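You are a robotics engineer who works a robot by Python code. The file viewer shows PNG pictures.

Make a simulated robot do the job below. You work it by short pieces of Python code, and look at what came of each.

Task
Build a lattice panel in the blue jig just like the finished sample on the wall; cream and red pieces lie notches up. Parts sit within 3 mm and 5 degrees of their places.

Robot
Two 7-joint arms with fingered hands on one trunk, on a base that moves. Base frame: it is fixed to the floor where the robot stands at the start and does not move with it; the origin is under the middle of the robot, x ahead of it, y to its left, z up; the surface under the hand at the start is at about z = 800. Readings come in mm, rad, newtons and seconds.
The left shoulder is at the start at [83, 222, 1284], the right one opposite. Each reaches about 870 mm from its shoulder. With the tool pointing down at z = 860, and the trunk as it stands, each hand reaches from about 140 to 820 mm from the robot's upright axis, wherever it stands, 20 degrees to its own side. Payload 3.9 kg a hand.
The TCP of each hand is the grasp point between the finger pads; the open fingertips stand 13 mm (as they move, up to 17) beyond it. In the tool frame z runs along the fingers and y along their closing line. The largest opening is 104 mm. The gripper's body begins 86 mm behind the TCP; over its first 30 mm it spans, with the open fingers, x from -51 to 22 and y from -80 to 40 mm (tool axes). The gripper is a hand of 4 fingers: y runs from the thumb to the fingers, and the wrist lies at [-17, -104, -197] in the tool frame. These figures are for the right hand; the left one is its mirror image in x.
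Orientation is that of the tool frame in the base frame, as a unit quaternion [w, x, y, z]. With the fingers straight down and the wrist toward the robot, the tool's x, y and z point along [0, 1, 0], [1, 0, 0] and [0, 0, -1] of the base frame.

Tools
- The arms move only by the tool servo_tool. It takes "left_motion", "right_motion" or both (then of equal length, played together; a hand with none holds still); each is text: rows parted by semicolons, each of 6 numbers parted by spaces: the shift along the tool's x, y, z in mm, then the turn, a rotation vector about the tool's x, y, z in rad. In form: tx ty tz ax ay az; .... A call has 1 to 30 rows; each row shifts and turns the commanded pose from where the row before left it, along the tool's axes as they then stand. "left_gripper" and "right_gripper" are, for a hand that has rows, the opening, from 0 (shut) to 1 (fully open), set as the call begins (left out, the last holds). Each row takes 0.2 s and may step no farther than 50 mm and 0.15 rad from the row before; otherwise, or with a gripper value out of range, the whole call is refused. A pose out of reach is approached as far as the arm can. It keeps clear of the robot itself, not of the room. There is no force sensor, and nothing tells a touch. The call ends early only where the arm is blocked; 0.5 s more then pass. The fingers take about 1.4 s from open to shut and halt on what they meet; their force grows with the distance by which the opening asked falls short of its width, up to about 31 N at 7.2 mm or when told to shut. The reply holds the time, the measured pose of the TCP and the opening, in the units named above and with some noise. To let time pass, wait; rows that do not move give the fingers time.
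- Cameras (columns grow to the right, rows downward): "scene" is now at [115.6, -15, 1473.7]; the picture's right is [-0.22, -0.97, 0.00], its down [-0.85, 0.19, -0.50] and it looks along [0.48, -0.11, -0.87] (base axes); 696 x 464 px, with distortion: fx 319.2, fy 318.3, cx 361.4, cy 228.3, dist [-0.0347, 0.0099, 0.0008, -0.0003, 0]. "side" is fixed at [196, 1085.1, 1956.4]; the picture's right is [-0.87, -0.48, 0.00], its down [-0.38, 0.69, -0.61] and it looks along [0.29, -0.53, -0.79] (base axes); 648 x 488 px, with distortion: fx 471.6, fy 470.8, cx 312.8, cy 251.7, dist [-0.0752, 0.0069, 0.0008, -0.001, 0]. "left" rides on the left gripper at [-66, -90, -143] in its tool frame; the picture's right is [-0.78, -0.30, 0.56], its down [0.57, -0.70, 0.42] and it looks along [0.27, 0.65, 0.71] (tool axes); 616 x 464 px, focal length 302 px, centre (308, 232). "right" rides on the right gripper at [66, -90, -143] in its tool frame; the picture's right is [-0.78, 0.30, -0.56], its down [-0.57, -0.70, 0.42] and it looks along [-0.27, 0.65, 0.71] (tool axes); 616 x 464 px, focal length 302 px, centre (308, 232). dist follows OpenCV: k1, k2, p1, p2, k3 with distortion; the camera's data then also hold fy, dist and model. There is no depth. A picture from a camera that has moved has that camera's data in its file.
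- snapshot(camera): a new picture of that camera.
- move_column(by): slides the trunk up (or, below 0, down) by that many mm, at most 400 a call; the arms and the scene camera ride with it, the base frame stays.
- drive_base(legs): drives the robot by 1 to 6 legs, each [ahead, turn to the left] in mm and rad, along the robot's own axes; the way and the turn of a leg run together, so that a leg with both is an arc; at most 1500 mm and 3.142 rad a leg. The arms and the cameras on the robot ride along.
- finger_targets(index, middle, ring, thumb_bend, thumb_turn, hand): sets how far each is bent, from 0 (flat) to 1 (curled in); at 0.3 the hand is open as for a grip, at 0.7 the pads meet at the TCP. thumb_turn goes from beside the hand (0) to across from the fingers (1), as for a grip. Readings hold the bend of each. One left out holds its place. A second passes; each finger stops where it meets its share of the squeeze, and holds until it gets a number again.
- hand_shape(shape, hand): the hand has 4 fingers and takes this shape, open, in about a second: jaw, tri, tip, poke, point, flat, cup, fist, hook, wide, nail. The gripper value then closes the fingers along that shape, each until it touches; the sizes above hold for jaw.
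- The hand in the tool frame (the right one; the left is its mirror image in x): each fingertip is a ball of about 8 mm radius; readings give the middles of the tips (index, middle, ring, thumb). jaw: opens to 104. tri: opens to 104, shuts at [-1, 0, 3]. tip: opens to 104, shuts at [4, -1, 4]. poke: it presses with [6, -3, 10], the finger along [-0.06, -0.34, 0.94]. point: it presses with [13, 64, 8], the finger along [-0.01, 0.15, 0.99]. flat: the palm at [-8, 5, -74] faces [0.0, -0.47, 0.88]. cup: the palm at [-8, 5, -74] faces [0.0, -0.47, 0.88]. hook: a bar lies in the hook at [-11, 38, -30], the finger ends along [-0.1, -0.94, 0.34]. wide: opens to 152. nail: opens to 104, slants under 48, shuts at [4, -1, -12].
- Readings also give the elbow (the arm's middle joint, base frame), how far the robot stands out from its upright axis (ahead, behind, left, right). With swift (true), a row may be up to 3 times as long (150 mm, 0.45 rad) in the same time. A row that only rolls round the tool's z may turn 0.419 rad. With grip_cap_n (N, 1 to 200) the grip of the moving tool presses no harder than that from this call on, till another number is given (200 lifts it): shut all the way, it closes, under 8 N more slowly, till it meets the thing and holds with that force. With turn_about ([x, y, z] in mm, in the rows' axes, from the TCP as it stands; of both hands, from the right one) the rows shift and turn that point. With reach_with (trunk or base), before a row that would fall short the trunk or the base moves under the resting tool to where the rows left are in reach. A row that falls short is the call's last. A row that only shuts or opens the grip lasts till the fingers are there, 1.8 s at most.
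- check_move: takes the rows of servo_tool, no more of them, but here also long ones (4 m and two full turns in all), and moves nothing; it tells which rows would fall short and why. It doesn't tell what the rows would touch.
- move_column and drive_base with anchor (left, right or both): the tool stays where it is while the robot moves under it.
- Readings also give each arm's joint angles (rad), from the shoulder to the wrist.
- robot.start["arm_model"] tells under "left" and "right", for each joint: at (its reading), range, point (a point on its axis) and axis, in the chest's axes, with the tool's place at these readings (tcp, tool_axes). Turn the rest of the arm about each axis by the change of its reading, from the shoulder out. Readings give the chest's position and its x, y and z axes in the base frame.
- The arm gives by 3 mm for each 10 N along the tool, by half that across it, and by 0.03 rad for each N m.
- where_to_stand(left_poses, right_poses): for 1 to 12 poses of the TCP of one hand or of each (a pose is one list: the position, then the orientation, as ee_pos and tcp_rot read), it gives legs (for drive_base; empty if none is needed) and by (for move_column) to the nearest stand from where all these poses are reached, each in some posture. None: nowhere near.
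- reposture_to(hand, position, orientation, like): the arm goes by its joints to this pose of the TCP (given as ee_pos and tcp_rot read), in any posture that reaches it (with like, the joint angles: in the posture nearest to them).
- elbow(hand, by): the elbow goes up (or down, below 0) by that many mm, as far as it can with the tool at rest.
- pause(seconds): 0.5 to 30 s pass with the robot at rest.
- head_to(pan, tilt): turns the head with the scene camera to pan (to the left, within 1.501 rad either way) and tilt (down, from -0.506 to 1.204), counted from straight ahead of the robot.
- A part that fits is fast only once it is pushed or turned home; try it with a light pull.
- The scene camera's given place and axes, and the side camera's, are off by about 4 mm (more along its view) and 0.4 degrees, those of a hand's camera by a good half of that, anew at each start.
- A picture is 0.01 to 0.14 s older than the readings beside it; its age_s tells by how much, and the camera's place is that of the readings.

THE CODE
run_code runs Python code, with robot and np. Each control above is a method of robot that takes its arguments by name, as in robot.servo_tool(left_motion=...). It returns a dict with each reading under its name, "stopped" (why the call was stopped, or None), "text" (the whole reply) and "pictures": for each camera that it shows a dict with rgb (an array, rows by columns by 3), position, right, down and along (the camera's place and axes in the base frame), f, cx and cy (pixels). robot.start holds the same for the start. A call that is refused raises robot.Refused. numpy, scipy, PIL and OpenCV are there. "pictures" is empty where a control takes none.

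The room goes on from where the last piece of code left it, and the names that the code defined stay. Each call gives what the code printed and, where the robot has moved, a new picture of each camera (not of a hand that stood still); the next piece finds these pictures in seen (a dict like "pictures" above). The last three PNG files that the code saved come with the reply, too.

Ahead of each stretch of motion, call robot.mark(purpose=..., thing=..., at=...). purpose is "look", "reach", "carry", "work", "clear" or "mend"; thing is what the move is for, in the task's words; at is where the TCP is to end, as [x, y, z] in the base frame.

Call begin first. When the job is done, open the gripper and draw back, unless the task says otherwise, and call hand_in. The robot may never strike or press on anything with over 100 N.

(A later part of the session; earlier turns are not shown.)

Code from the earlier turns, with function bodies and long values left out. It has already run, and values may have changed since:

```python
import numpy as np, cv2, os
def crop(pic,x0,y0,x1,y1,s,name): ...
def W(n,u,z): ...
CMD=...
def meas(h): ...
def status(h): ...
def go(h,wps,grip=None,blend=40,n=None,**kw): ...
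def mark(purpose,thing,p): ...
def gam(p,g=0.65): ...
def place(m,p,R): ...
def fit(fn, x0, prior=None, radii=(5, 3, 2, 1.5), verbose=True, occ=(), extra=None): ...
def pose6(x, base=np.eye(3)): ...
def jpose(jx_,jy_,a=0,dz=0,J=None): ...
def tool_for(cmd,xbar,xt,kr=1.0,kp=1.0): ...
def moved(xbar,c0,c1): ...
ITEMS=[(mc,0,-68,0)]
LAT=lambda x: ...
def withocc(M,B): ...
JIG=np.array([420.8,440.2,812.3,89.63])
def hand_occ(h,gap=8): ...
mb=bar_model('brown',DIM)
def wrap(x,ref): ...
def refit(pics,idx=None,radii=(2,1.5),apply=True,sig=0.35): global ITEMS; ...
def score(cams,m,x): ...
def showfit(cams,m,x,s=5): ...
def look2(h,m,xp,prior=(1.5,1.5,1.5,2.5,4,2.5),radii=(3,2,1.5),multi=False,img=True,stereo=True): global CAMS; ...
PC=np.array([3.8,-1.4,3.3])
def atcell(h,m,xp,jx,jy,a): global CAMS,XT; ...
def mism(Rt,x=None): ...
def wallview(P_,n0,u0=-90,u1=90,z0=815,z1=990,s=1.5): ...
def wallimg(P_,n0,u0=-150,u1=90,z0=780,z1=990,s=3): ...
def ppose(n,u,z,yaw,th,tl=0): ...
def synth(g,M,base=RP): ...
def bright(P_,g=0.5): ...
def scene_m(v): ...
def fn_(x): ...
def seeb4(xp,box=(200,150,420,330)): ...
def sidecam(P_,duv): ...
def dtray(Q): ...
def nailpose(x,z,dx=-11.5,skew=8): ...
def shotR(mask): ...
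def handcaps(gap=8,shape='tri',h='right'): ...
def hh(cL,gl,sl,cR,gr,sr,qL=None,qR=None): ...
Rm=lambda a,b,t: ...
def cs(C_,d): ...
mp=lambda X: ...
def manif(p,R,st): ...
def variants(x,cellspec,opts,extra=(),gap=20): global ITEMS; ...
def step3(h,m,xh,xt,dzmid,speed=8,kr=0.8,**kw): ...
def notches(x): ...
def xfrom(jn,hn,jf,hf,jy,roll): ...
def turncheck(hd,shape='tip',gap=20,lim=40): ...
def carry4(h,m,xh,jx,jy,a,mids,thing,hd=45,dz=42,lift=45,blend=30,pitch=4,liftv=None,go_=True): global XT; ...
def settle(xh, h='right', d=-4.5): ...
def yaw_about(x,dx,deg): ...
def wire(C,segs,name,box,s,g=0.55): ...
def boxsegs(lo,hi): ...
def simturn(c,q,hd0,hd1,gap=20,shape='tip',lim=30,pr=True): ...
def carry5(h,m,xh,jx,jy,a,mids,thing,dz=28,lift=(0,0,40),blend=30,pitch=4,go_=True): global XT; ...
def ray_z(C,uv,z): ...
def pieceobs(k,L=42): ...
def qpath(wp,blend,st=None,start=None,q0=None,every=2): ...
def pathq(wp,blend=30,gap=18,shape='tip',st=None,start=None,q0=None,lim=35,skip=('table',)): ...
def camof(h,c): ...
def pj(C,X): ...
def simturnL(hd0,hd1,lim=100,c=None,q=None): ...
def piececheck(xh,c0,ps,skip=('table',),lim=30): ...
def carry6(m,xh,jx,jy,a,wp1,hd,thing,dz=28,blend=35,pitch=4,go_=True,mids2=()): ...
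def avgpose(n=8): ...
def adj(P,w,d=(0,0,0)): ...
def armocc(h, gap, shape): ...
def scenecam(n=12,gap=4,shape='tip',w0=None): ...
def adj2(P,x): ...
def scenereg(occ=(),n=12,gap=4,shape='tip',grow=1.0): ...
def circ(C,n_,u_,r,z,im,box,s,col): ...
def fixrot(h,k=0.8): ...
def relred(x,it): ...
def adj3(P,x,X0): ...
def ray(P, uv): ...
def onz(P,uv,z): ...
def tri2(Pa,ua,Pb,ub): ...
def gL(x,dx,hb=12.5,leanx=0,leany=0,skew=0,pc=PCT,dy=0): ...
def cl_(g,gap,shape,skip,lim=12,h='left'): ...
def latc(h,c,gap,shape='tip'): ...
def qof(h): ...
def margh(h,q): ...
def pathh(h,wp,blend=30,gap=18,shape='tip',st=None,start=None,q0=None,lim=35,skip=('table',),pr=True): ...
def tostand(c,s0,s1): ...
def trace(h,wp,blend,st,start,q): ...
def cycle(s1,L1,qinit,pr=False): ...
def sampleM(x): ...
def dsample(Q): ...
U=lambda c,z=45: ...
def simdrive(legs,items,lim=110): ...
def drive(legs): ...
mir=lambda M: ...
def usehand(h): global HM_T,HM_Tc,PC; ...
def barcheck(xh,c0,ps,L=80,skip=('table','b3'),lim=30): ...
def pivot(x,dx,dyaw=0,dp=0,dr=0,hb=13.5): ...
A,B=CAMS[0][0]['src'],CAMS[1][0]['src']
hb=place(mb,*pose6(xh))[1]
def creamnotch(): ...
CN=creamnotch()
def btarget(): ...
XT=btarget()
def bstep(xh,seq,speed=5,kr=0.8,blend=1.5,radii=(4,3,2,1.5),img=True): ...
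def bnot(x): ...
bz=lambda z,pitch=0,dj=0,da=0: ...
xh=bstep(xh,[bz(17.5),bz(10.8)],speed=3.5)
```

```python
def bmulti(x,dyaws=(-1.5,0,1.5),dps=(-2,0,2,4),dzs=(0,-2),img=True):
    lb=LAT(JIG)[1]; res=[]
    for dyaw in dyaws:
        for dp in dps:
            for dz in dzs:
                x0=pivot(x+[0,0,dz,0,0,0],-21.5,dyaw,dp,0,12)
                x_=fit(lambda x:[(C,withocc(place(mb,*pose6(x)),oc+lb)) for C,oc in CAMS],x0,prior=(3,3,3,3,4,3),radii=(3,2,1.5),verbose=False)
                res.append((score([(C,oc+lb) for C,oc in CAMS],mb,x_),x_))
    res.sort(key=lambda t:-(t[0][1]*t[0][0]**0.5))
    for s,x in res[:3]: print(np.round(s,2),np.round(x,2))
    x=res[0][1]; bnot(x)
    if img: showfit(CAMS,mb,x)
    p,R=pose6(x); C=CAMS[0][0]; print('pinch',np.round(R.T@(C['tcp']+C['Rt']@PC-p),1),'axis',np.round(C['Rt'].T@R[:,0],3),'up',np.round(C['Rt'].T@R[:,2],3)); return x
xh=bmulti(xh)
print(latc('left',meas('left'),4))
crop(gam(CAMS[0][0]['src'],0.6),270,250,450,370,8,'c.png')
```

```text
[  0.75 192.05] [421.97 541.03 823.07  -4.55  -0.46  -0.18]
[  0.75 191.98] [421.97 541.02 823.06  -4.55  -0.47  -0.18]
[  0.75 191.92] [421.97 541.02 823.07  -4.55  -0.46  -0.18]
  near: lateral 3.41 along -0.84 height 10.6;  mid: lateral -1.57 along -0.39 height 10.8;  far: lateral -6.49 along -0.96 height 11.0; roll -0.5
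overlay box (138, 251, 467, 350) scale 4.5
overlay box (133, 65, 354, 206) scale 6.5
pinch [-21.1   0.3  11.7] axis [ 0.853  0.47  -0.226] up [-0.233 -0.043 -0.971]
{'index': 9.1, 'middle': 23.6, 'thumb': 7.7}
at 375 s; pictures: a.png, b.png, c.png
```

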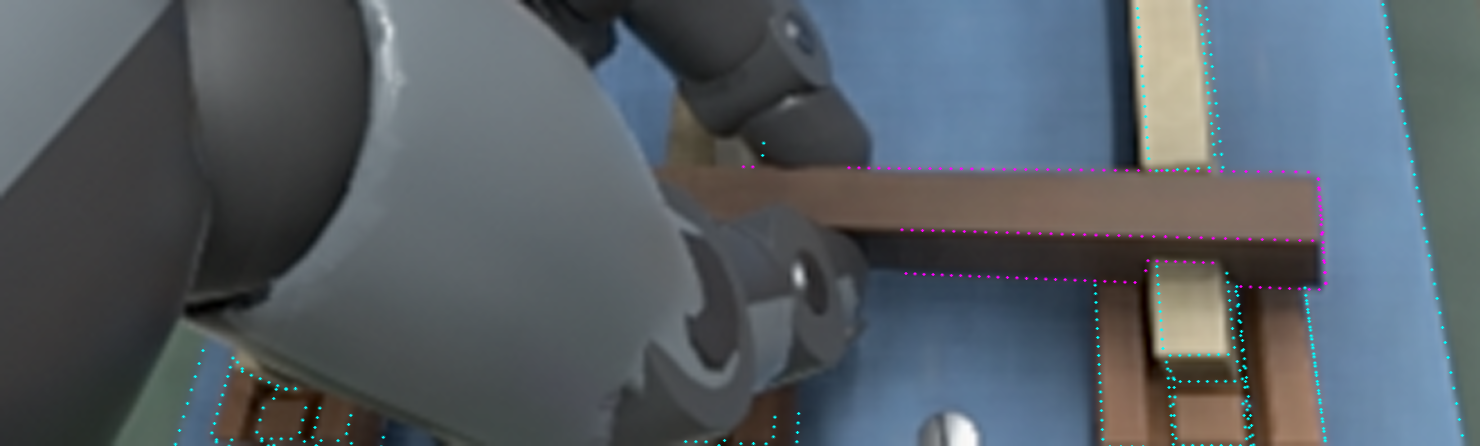

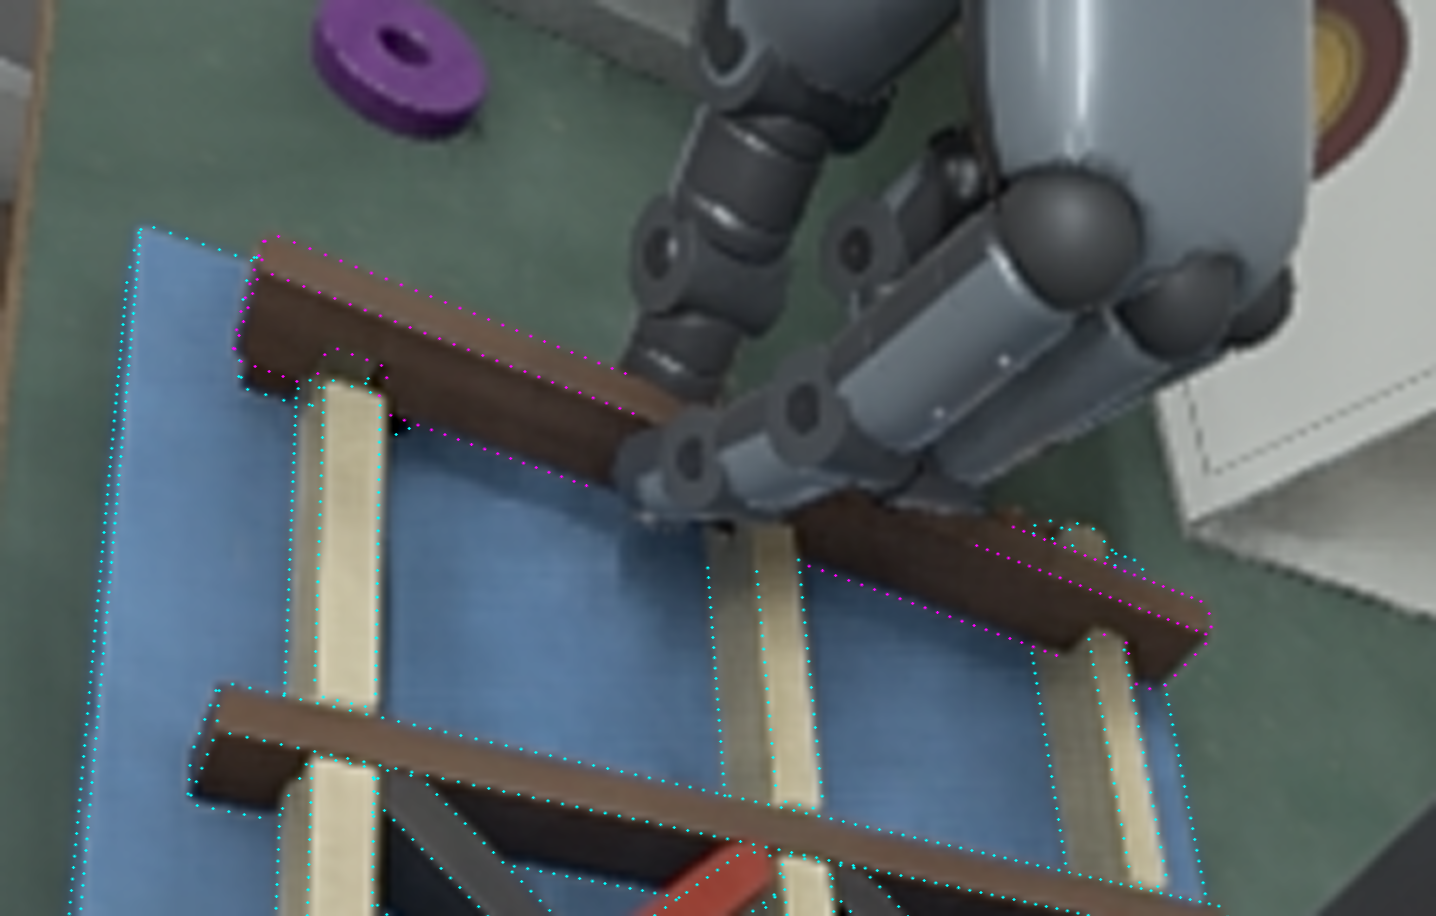

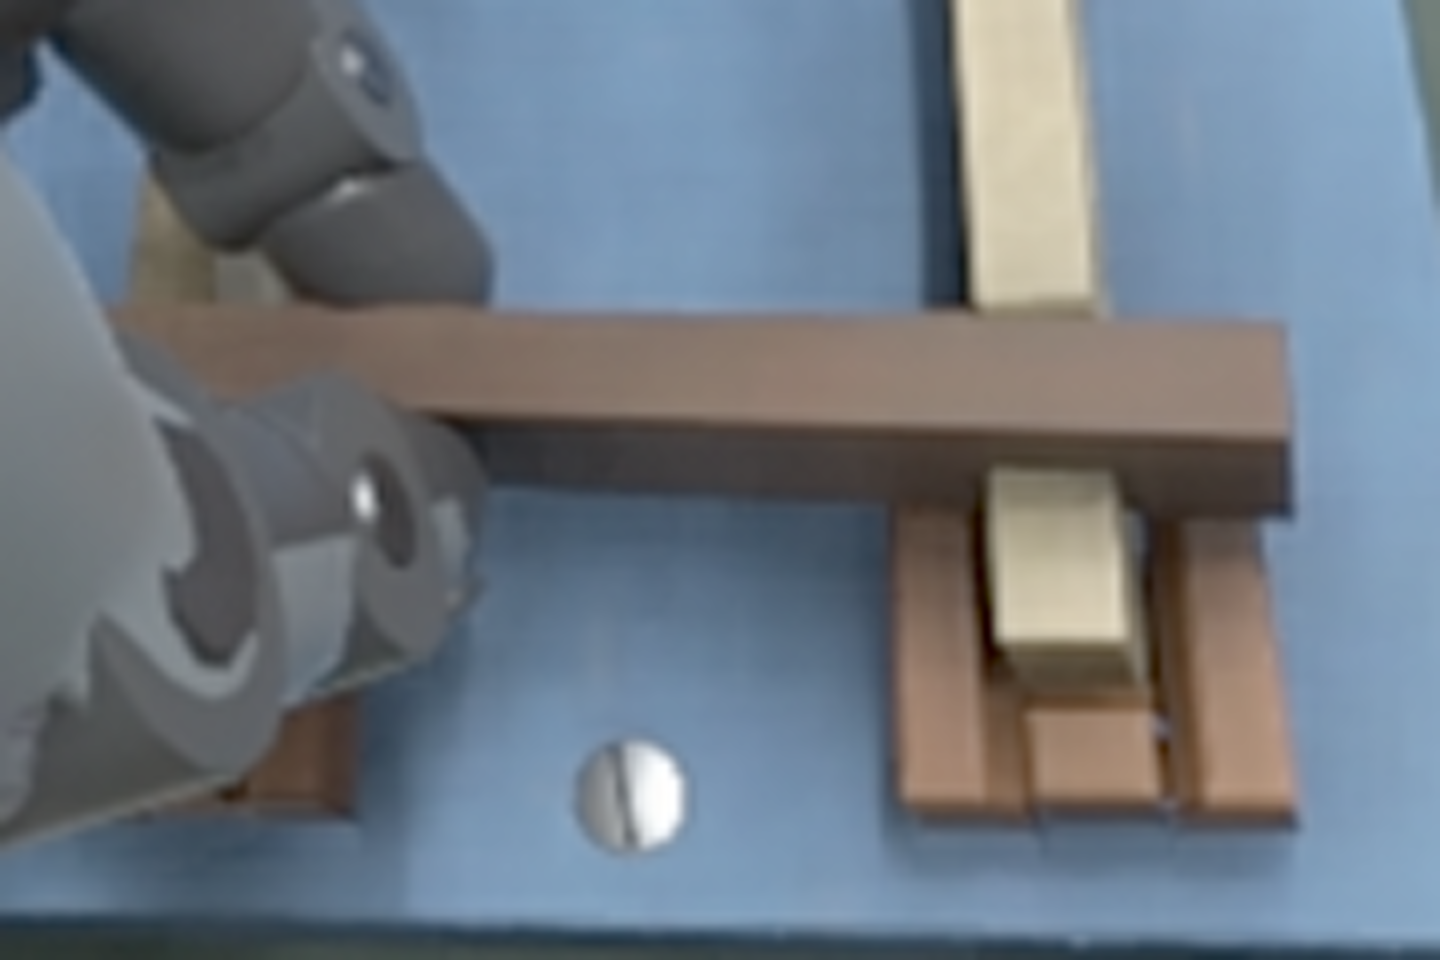

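```python
xh=bstep(xh,[bz(10.8,0,0,0.1)],speed=2,radii=(6,4,3,2,1.5),kr=0.5)
```

```text
left t 375.8 nu [403.9 544.8 838.1] yaw -61.90 err [-1.1  0.4  1.3] rot [-0.04  0.11  0.15] gap 3.2 stopped None
   tips [[-7.1, 7.6, 3.7], [11.2, -2.5, -57.4], [29.6, -4.2, -65.0], [0.5, -9.3, 1.6]] q [1.065, 0.346, -1.63, 1.58, 0.77, -0.593, 0.866] elbow [ 361.2  986.2 1147.4] chest [99.3, 769.4, 1279.7]
 reg left [-1.  -0.1  0.7] [ 0.01 -0.08 -0.  ]
 reg right [-0.1 -0.6 -1. ] [ 0.02 -0.02  0.1 ]
fit n [116, 124] rms 0.71 x [421.3, 543.48, 823.56, -0.44, -0.69, -0.01] sd [0.05, 0.08, 0.08, 0.06, 0.17, 0.07]
 in tool [18.2  9.7 10.3] axis [ 0.848  0.479 -0.226] up [-0.232 -0.047 -0.972] pinch at [-22.4  -0.2  12.4] score 0.77
overlay box (139, 251, 467, 351) scale 4.5
overlay box (132, 67, 353, 201) scale 6.5
  near: lateral 1.02 along 0.02 height 11.2;  mid: lateral 0.92 along 0.30 height 11.3;  far: lateral 0.86 along -0.45 height 11.3; roll -0.7
at 376 s; pictures: scene, left, side, a.png, b.png
```

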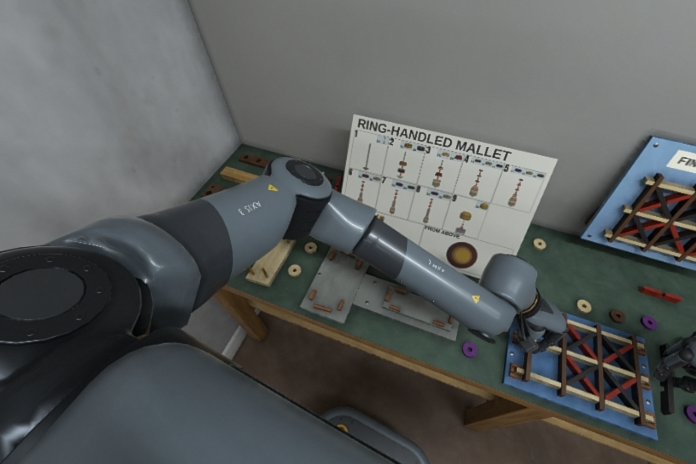

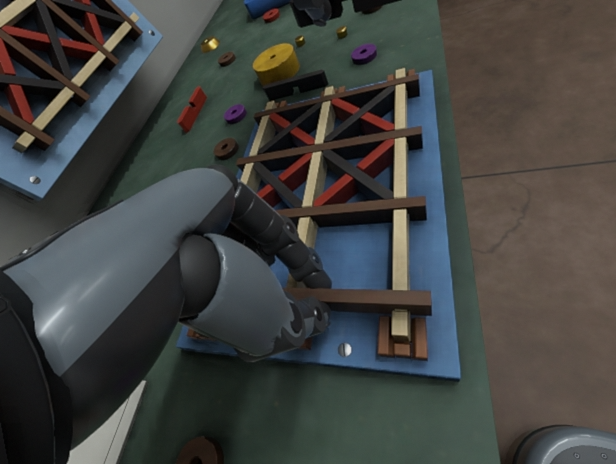

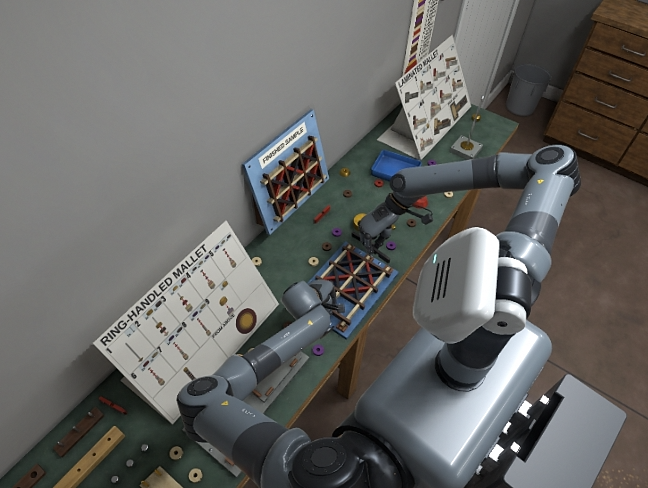

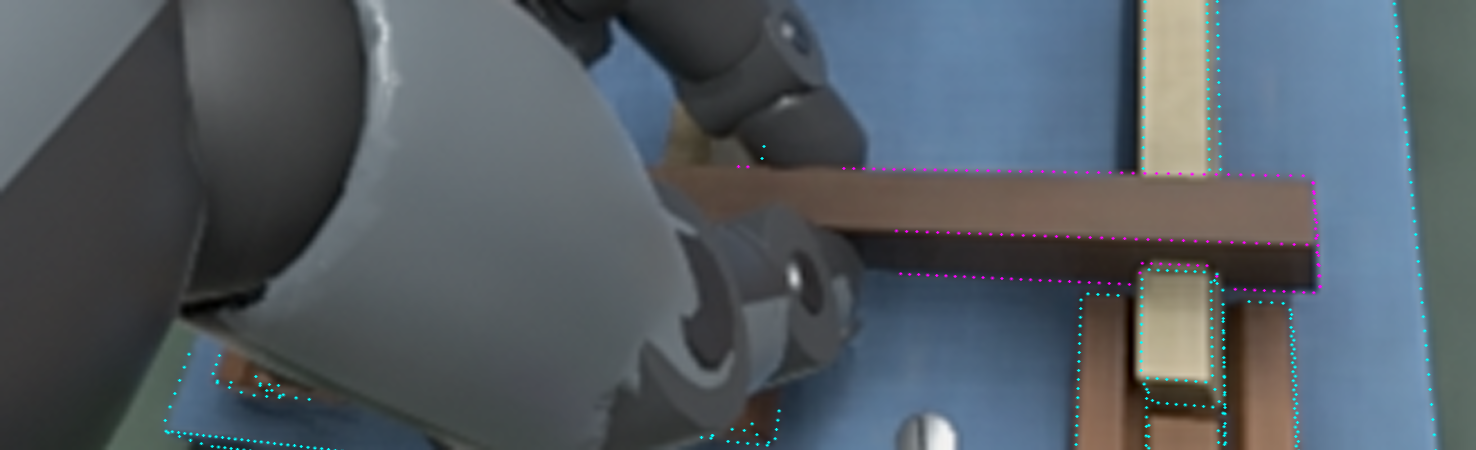

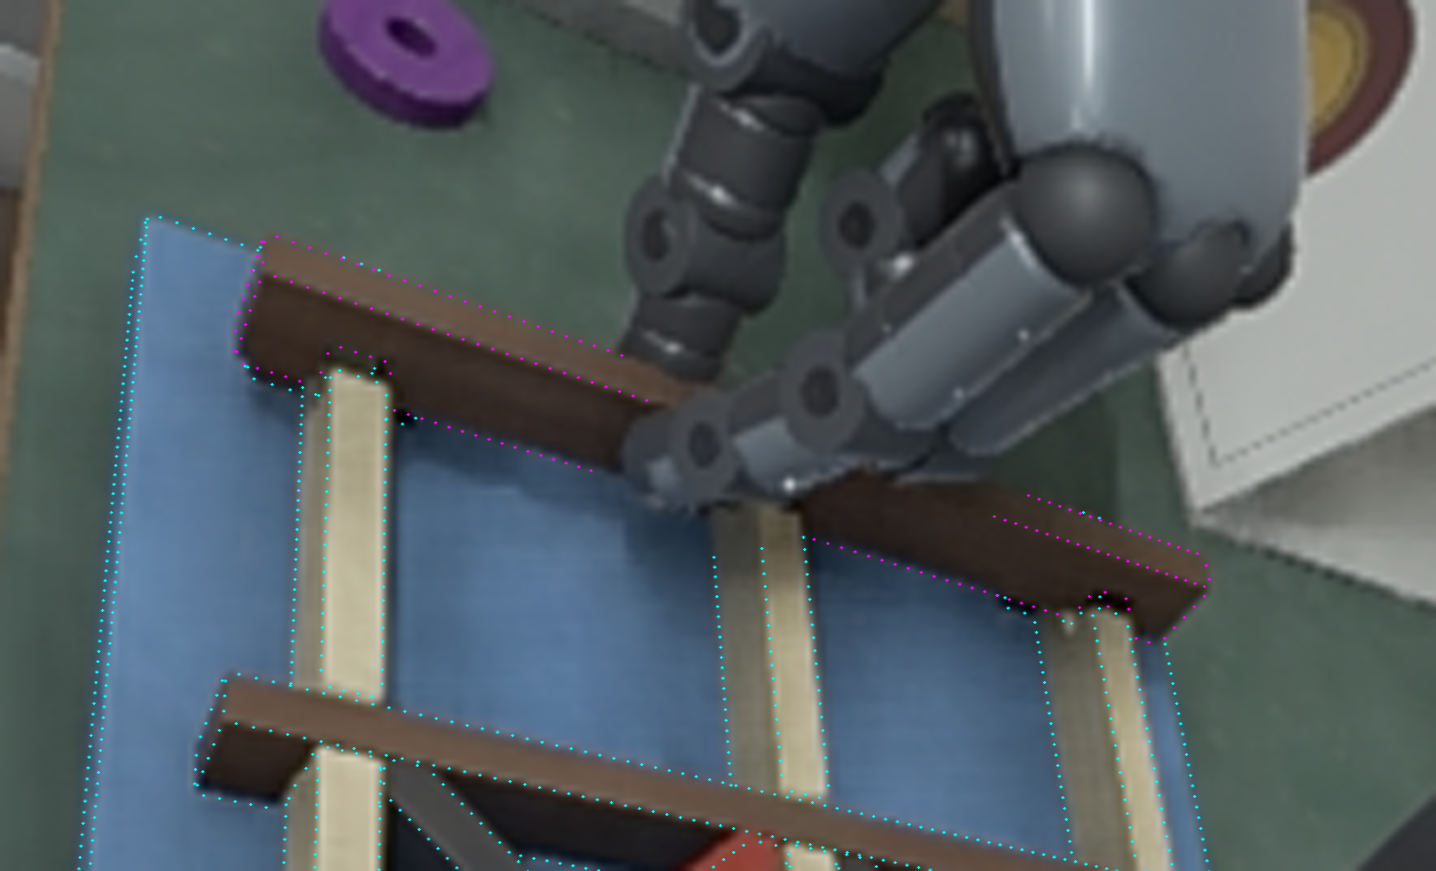

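```python
import inspect
print(xh, XT)
status('left');status('right')
```

```text
[421.29895738 543.47680008 823.55629232  -0.4400521   -0.69331983
  -0.01363697] [421.25081574 542.6529337  812.3         -0.37451013   0.
   0.        ]
left t 375.8 nu [403.9 544.8 838.1] yaw -61.90 err [-1.1  0.4  1.3] rot [-0.04  0.11  0.15] gap 3.2 stopped None
   tips [[-7.1, 7.6, 3.7], [11.2, -2.5, -57.4], [29.6, -4.2, -65.0], [0.5, -9.3, 1.6]] q [1.065, 0.346, -1.63, 1.58, 0.77, -0.593, 0.866] elbow [ 361.2  986.2 1147.4] chest [99.3, 769.4, 1279.7]
right t 375.8 nu [399.3 349.  915.7] yaw 58.08 err [-0.7 -1.   0.7] rot [ 0.28 -0.22  0.08] gap 0.0 stopped None
   tips [[7.1, 7.2, 3.4], [-10.6, -3.0, -56.7], [-30.0, -5.0, -64.1], [0.2, -9.3, 3.5]] q [0.536, 1.717, -1.018, 1.881, 2.321, -0.686, -1.269] elbow [  71.2  258.1 1315.4] chest [99.3, 769.4, 1279.7]
at 376 s; pictures: none, as the robot has not moved
```

```python
x=look2('left',mb,xh,prior=(2,2,2,2.5,3,2.5),radii=(3,2,1.5)); bnot(x); print(x)
```

```text
reg left [-1.  -0.1  0.7] [ 0.01 -0.08 -0.  ]
 reg right [-0.1 -0.6 -1. ] [ 0.02 -0.02  0.1 ]
fit n [117, 124] rms 0.71 x [421.3, 543.48, 823.55, -0.43, -0.7, -0.01] sd [0.05, 0.08, 0.08, 0.06, 0.18, 0.07]
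 in tool [18.2  9.7 10.3] axis [ 0.849  0.478 -0.226] up [-0.232 -0.047 -0.972] pinch at [-22.4  -0.2  12.4] score 0.78
overlay box (139, 251, 467, 351) scale 4.5
overlay box (132, 67, 353, 201) scale 6.5
  near: lateral 1.02 along 0.02 height 11.2;  mid: lateral 0.92 along 0.29 height 11.2;  far: lateral 0.88 along -0.46 height 11.3; roll -0.7
[421.30347334 543.48012008 823.5457319   -0.43366387  -0.7017063
  -0.01049148]
at 376 s; pictures: a.png, b.png
```

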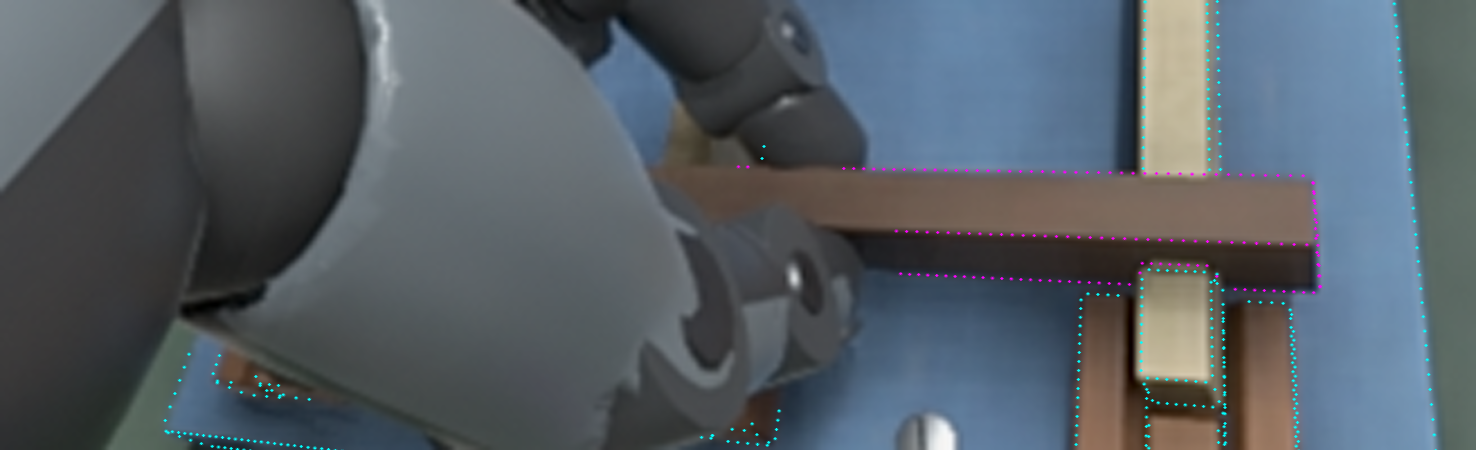

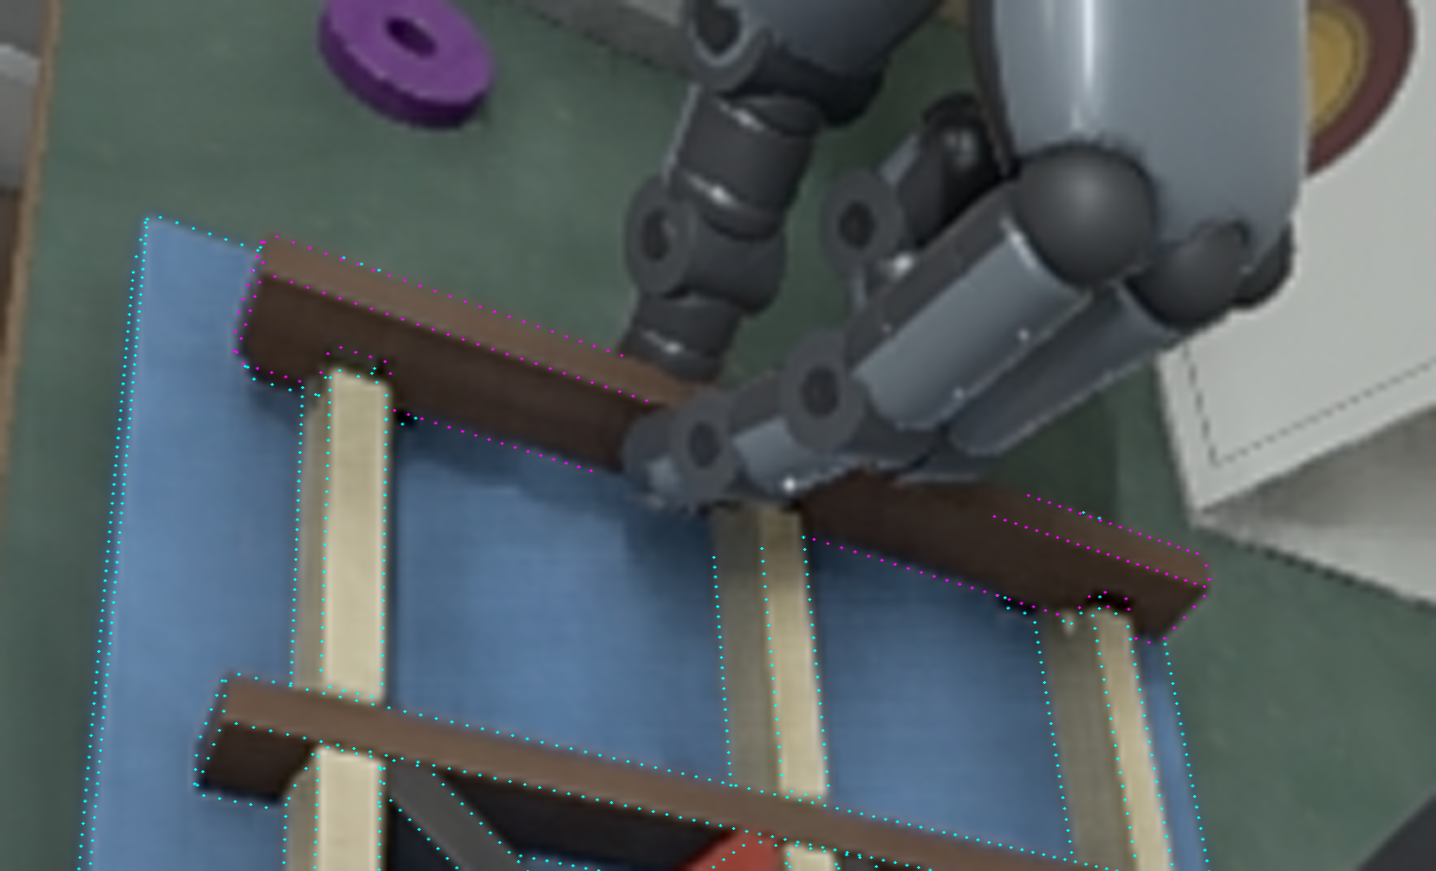

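```python
xh=x
mark('carry','brown bar',CMD['left'][0]+W(0,-1,-8))
xh=bstep(xh,[bz(11.0,0,0,0),bz(9.8,0,0,0)],speed=2,kr=0.5); print(xh)
```

```text
left t 376.5 nu [404.4 544.2 835.1] yaw -61.94 err [-0.6  0.7 -0.3] rot [0.04 0.36 0.06] gap 3.2 stopped None
   tips [[-7.1, 7.6, 3.7], [11.2, -2.5, -57.4], [29.6, -4.2, -65.0], [0.5, -9.3, 1.6]] q [1.07, 0.335, -1.634, 1.569, 0.782, -0.599, 0.862] elbow [ 362.2  981.2 1146.1] chest [99.5, 769.2, 1279.7]
 reg left [-1.4 -0.4  0.7] [-0.   -0.05  0.09]
 reg right [ 0.1 -0.7 -1.3] [ 0.02 -0.01  0.09]
fit n [113, 125] rms 0.73 x [420.6, 542.47, 821.64, 0.36, 0.29, -0.11] sd [0.05, 0.09, 0.08, 0.07, 0.21, 0.08]
 in tool [18.1  9.2 10.2] axis [ 0.854  0.466 -0.23 ] up [-0.238 -0.042 -0.97 ] pinch at [-22.1  -0.2  12.3] score 0.75
overlay box (138, 252, 467, 349) scale 4.5
overlay box (131, 70, 352, 201) scale 6.5
  near: lateral -1.09 along 0.71 height 9.2;  mid: lateral -0.25 along 0.99 height 9.3;  far: lateral 0.65 along 0.24 height 9.5; roll 0.3
[420.60289378 542.46997187 821.63670473   0.35852831   0.29049745
  -0.11180033]
at 377 s; pictures: scene, side, a.png, b.png
```

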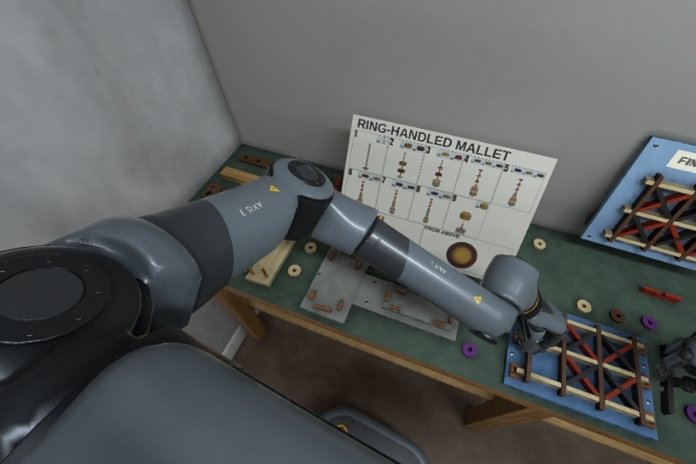

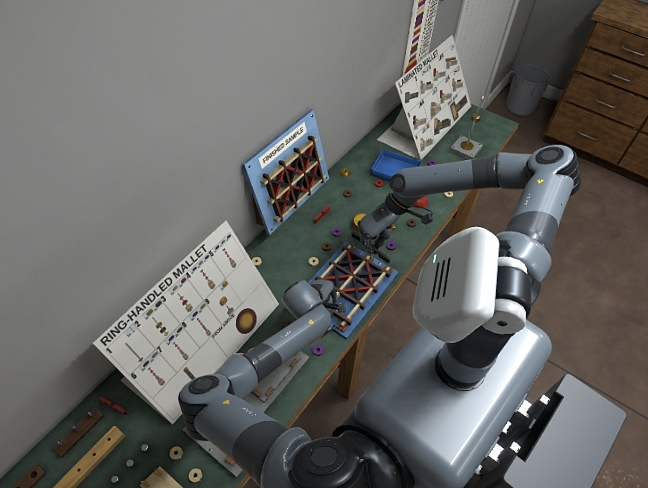

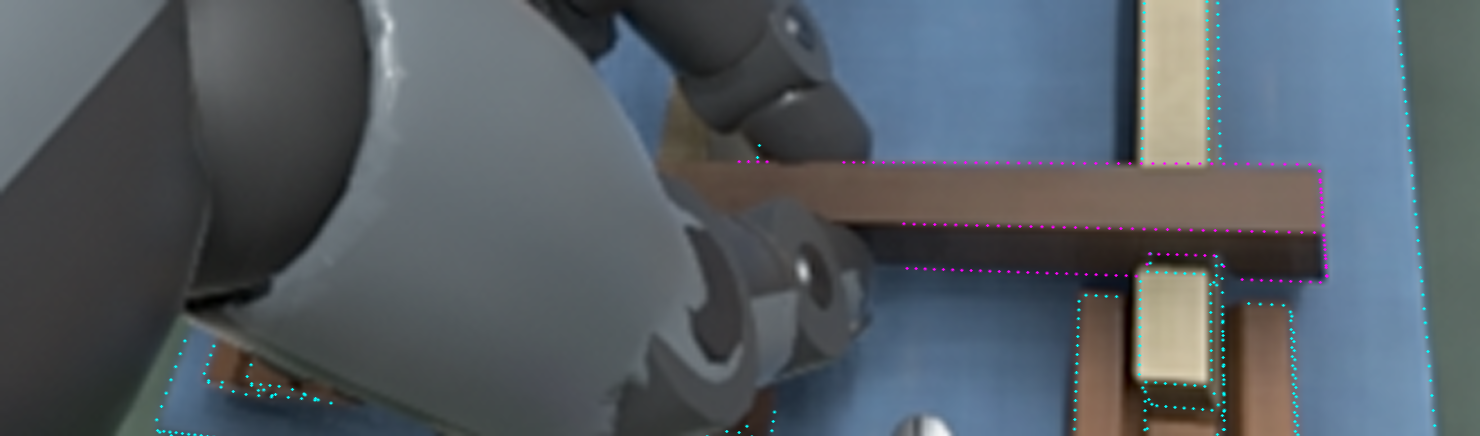

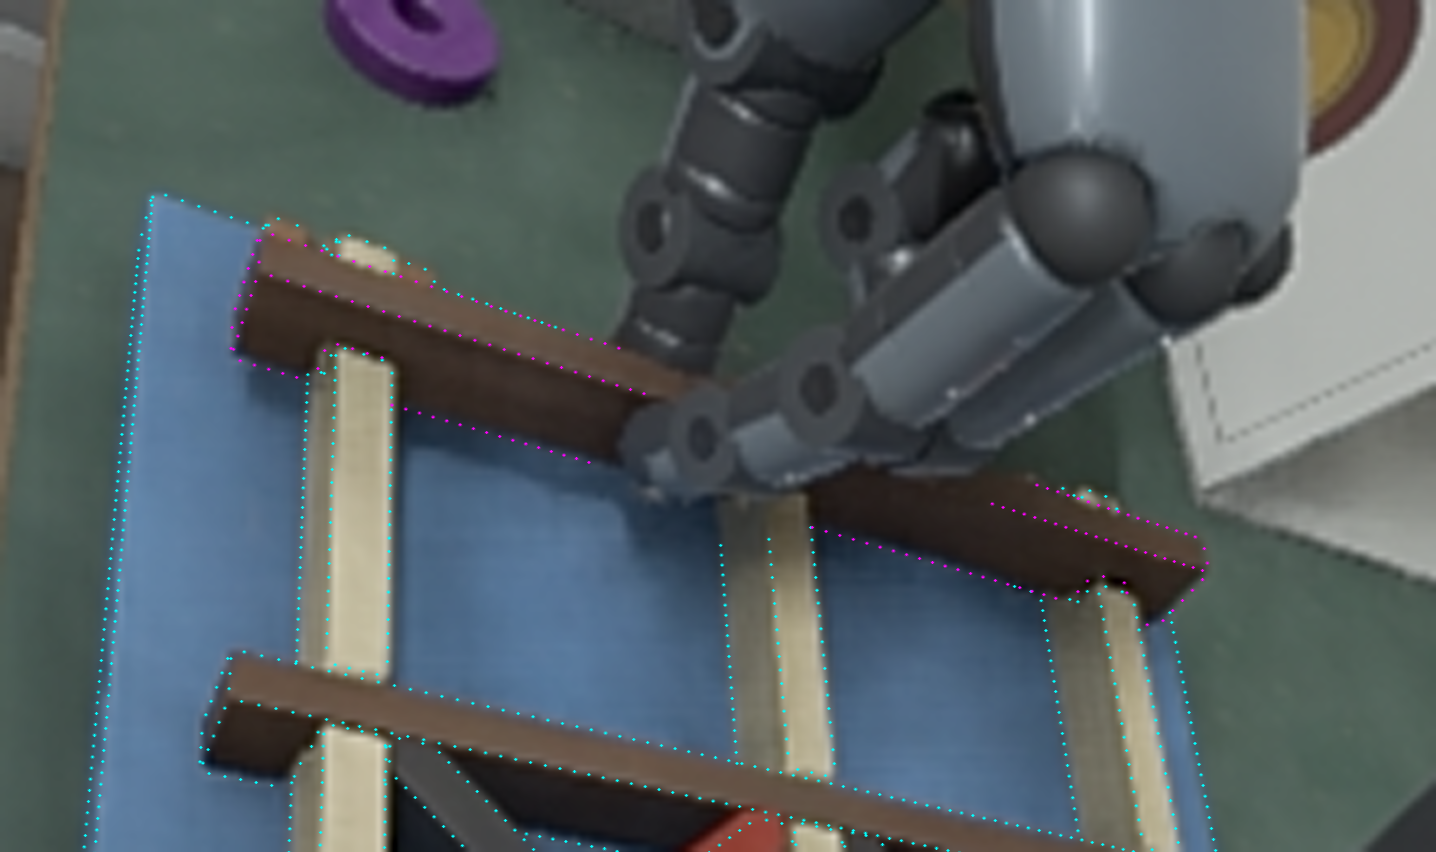

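```python
xh=bstep(xh,[bz(9.4,0,0,0)],speed=2,kr=0.5); print(xh)
```

```text
left t 377.1 nu [404.4 544.4 836.5] yaw -62.89 err [-1.3  0.5  1. ] rot [ 0.18  0.22 -0.15] gap 3.2 stopped None
   tips [[-7.1, 7.6, 3.7], [11.2, -2.5, -57.4], [29.6, -4.2, -65.0], [-0.3, -10.6, 2.6]] q [1.082, 0.339, -1.639, 1.571, 0.812, -0.586, 0.834] elbow [ 362.4  982.2 1152.6] chest [99.6, 769.2, 1279.7]
 reg left [-1.2  0.2  0.9] [-0.   -0.03  0.21]
 reg right [-0.  -0.7 -1.2] [ 0.02 -0.03  0.09]
fit n [115, 125] rms 0.70 x [421.11, 543.99, 822.13, 0.97, -0.2, 0.44] sd [0.05, 0.08, 0.08, 0.06, 0.17, 0.07]
 in tool [18.4  8.6 10.5] axis [ 0.871  0.438 -0.223] up [-0.227 -0.046 -0.973] pinch at [-22.1  -0.3  12.5] score 0.77
overlay box (138, 249, 468, 346) scale 4.5
overlay box (132, 69, 351, 200) scale 6.5
  near: lateral -0.22 along 0.20 height 10.4;  mid: lateral 1.35 along 0.49 height 9.8;  far: lateral 2.97 along -0.24 height 9.3; roll -0.2
[421.11057581 543.98711629 822.13451483   0.96603674  -0.19861787
   0.44441054]
at 377 s; pictures: scene, side, a.png, b.png
```

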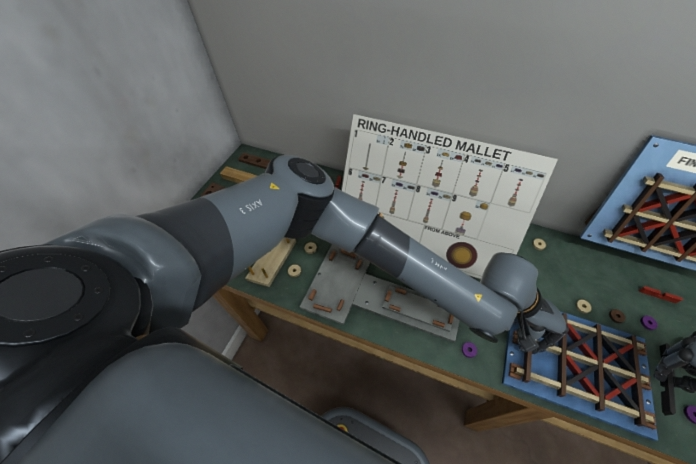

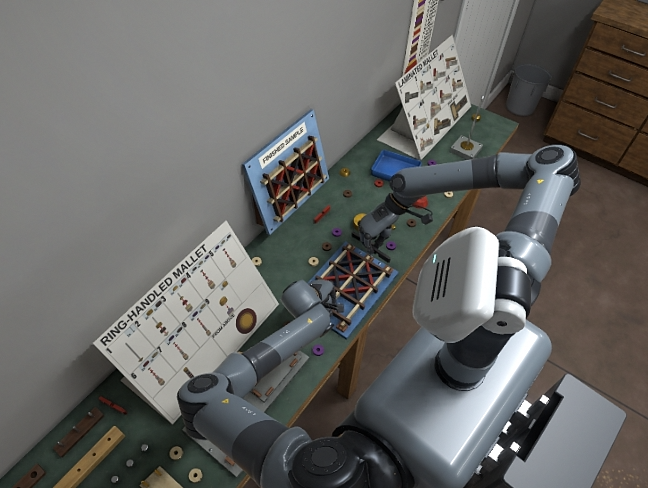

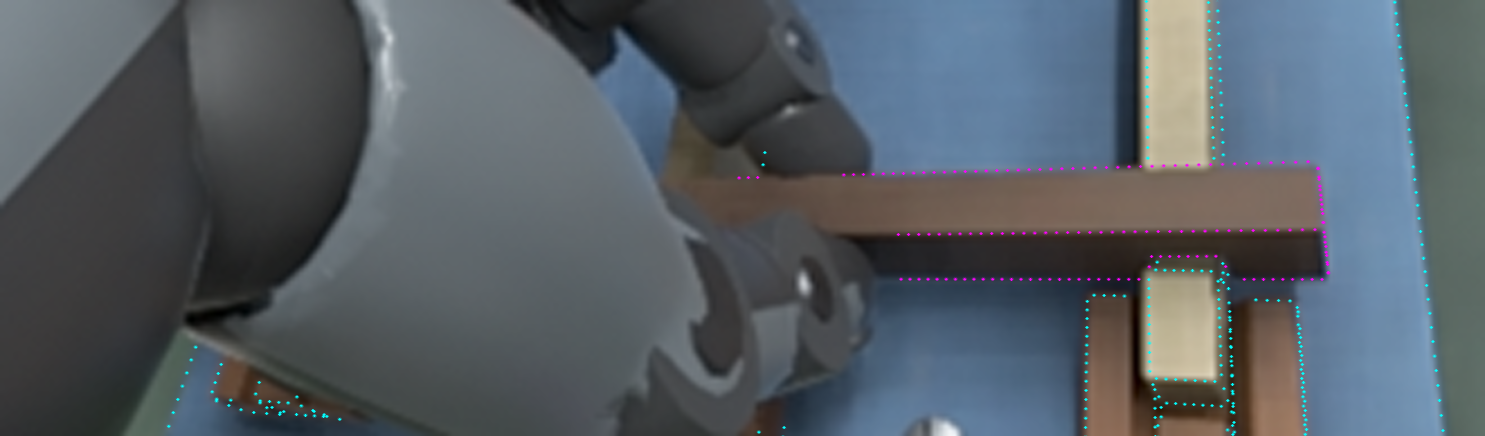

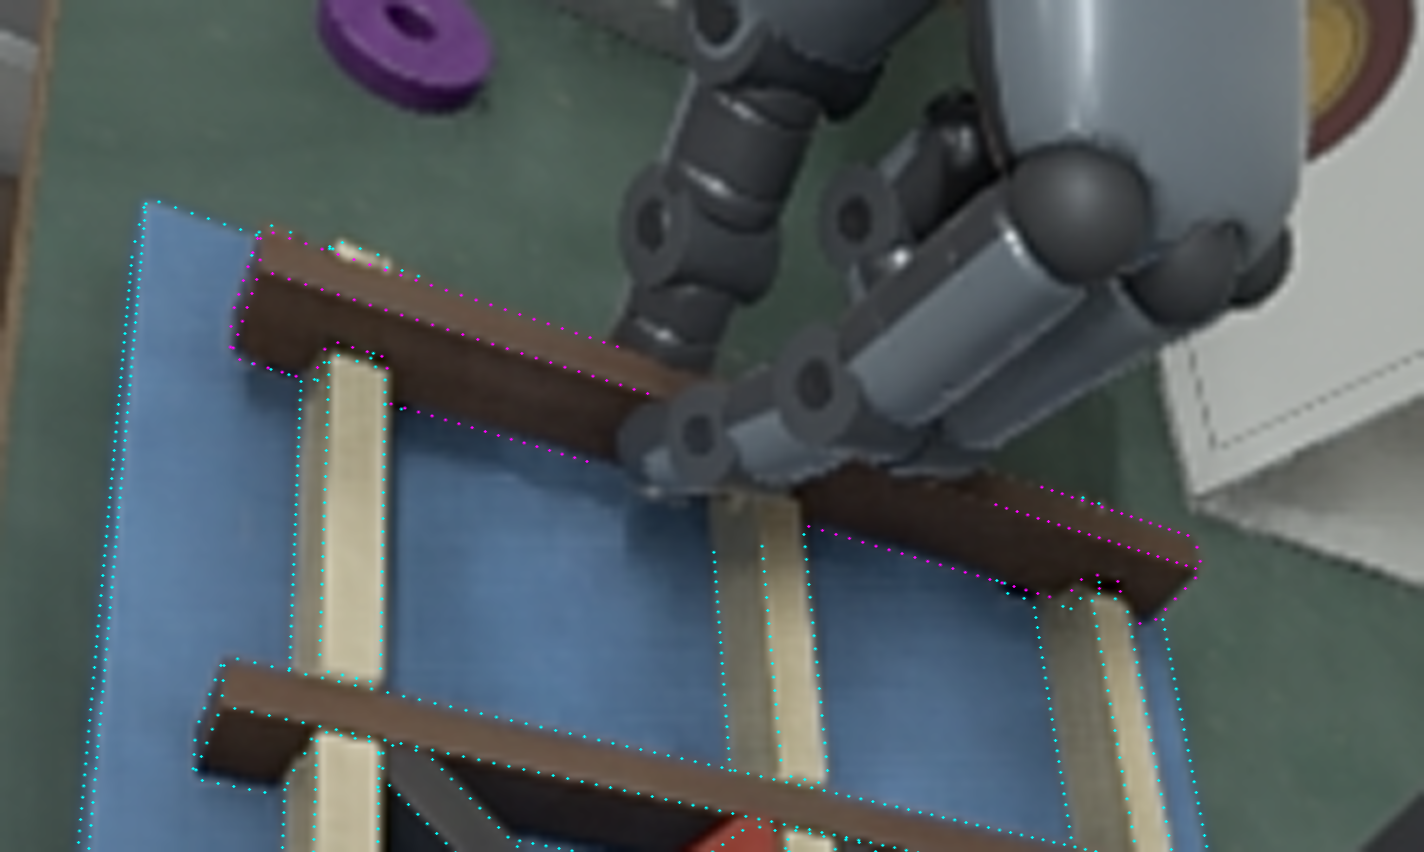

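```python
xh=bstep(xh,[bz(10.0,0,0,0),bz(8.6,-1.2,0,0)],speed=1.5,kr=0.5); print(xh)
```

```text
left t 377.9 nu [404.  542.7 834.2] yaw -64.24 err [-1.4 -0.2  0.4] rot [ 0.29  0.22 -0.22] gap 3.2 stopped None
   tips [[-7.1, 7.6, 3.7], [11.2, -2.5, -57.4], [29.6, -4.2, -65.0], [-0.3, -10.6, 2.6]] q [1.082, 0.332, -1.646, 1.566, 0.787, -0.583, 0.824] elbow [ 363.1  982.1 1151.4] chest [99.4, 769.1, 1279.7]
 reg left [-0.7  0.1  0.8] [ 0.01 -0.08  0.13]
 reg right [-0.1 -0.5 -1. ] [-0.01 -0.01  0.08]
fit n [116, 125] rms 0.78 x [421.51, 542.3, 820.77, -0.44, -0.17, -1.07] sd [0.05, 0.08, 0.08, 0.07, 0.18, 0.08]
 in tool [18.3  8.6 10.2] axis [ 0.869  0.441 -0.223] up [-0.227 -0.045 -0.973] pinch at [-22.1  -0.3  12.2] score 0.75
overlay box (138, 249, 468, 346) scale 4.5
overlay box (132, 71, 352, 202) scale 6.5
  near: lateral -0.24 along -0.21 height 7.2;  mid: lateral -0.34 along 0.08 height 8.5;  far: lateral -0.39 along -0.66 height 9.7; roll -0.2
[421.51130692 542.3033393  820.7662934   -0.4395058   -0.1696731
  -1.07279463]
at 378 s; pictures: scene, side, a.png, b.png
```

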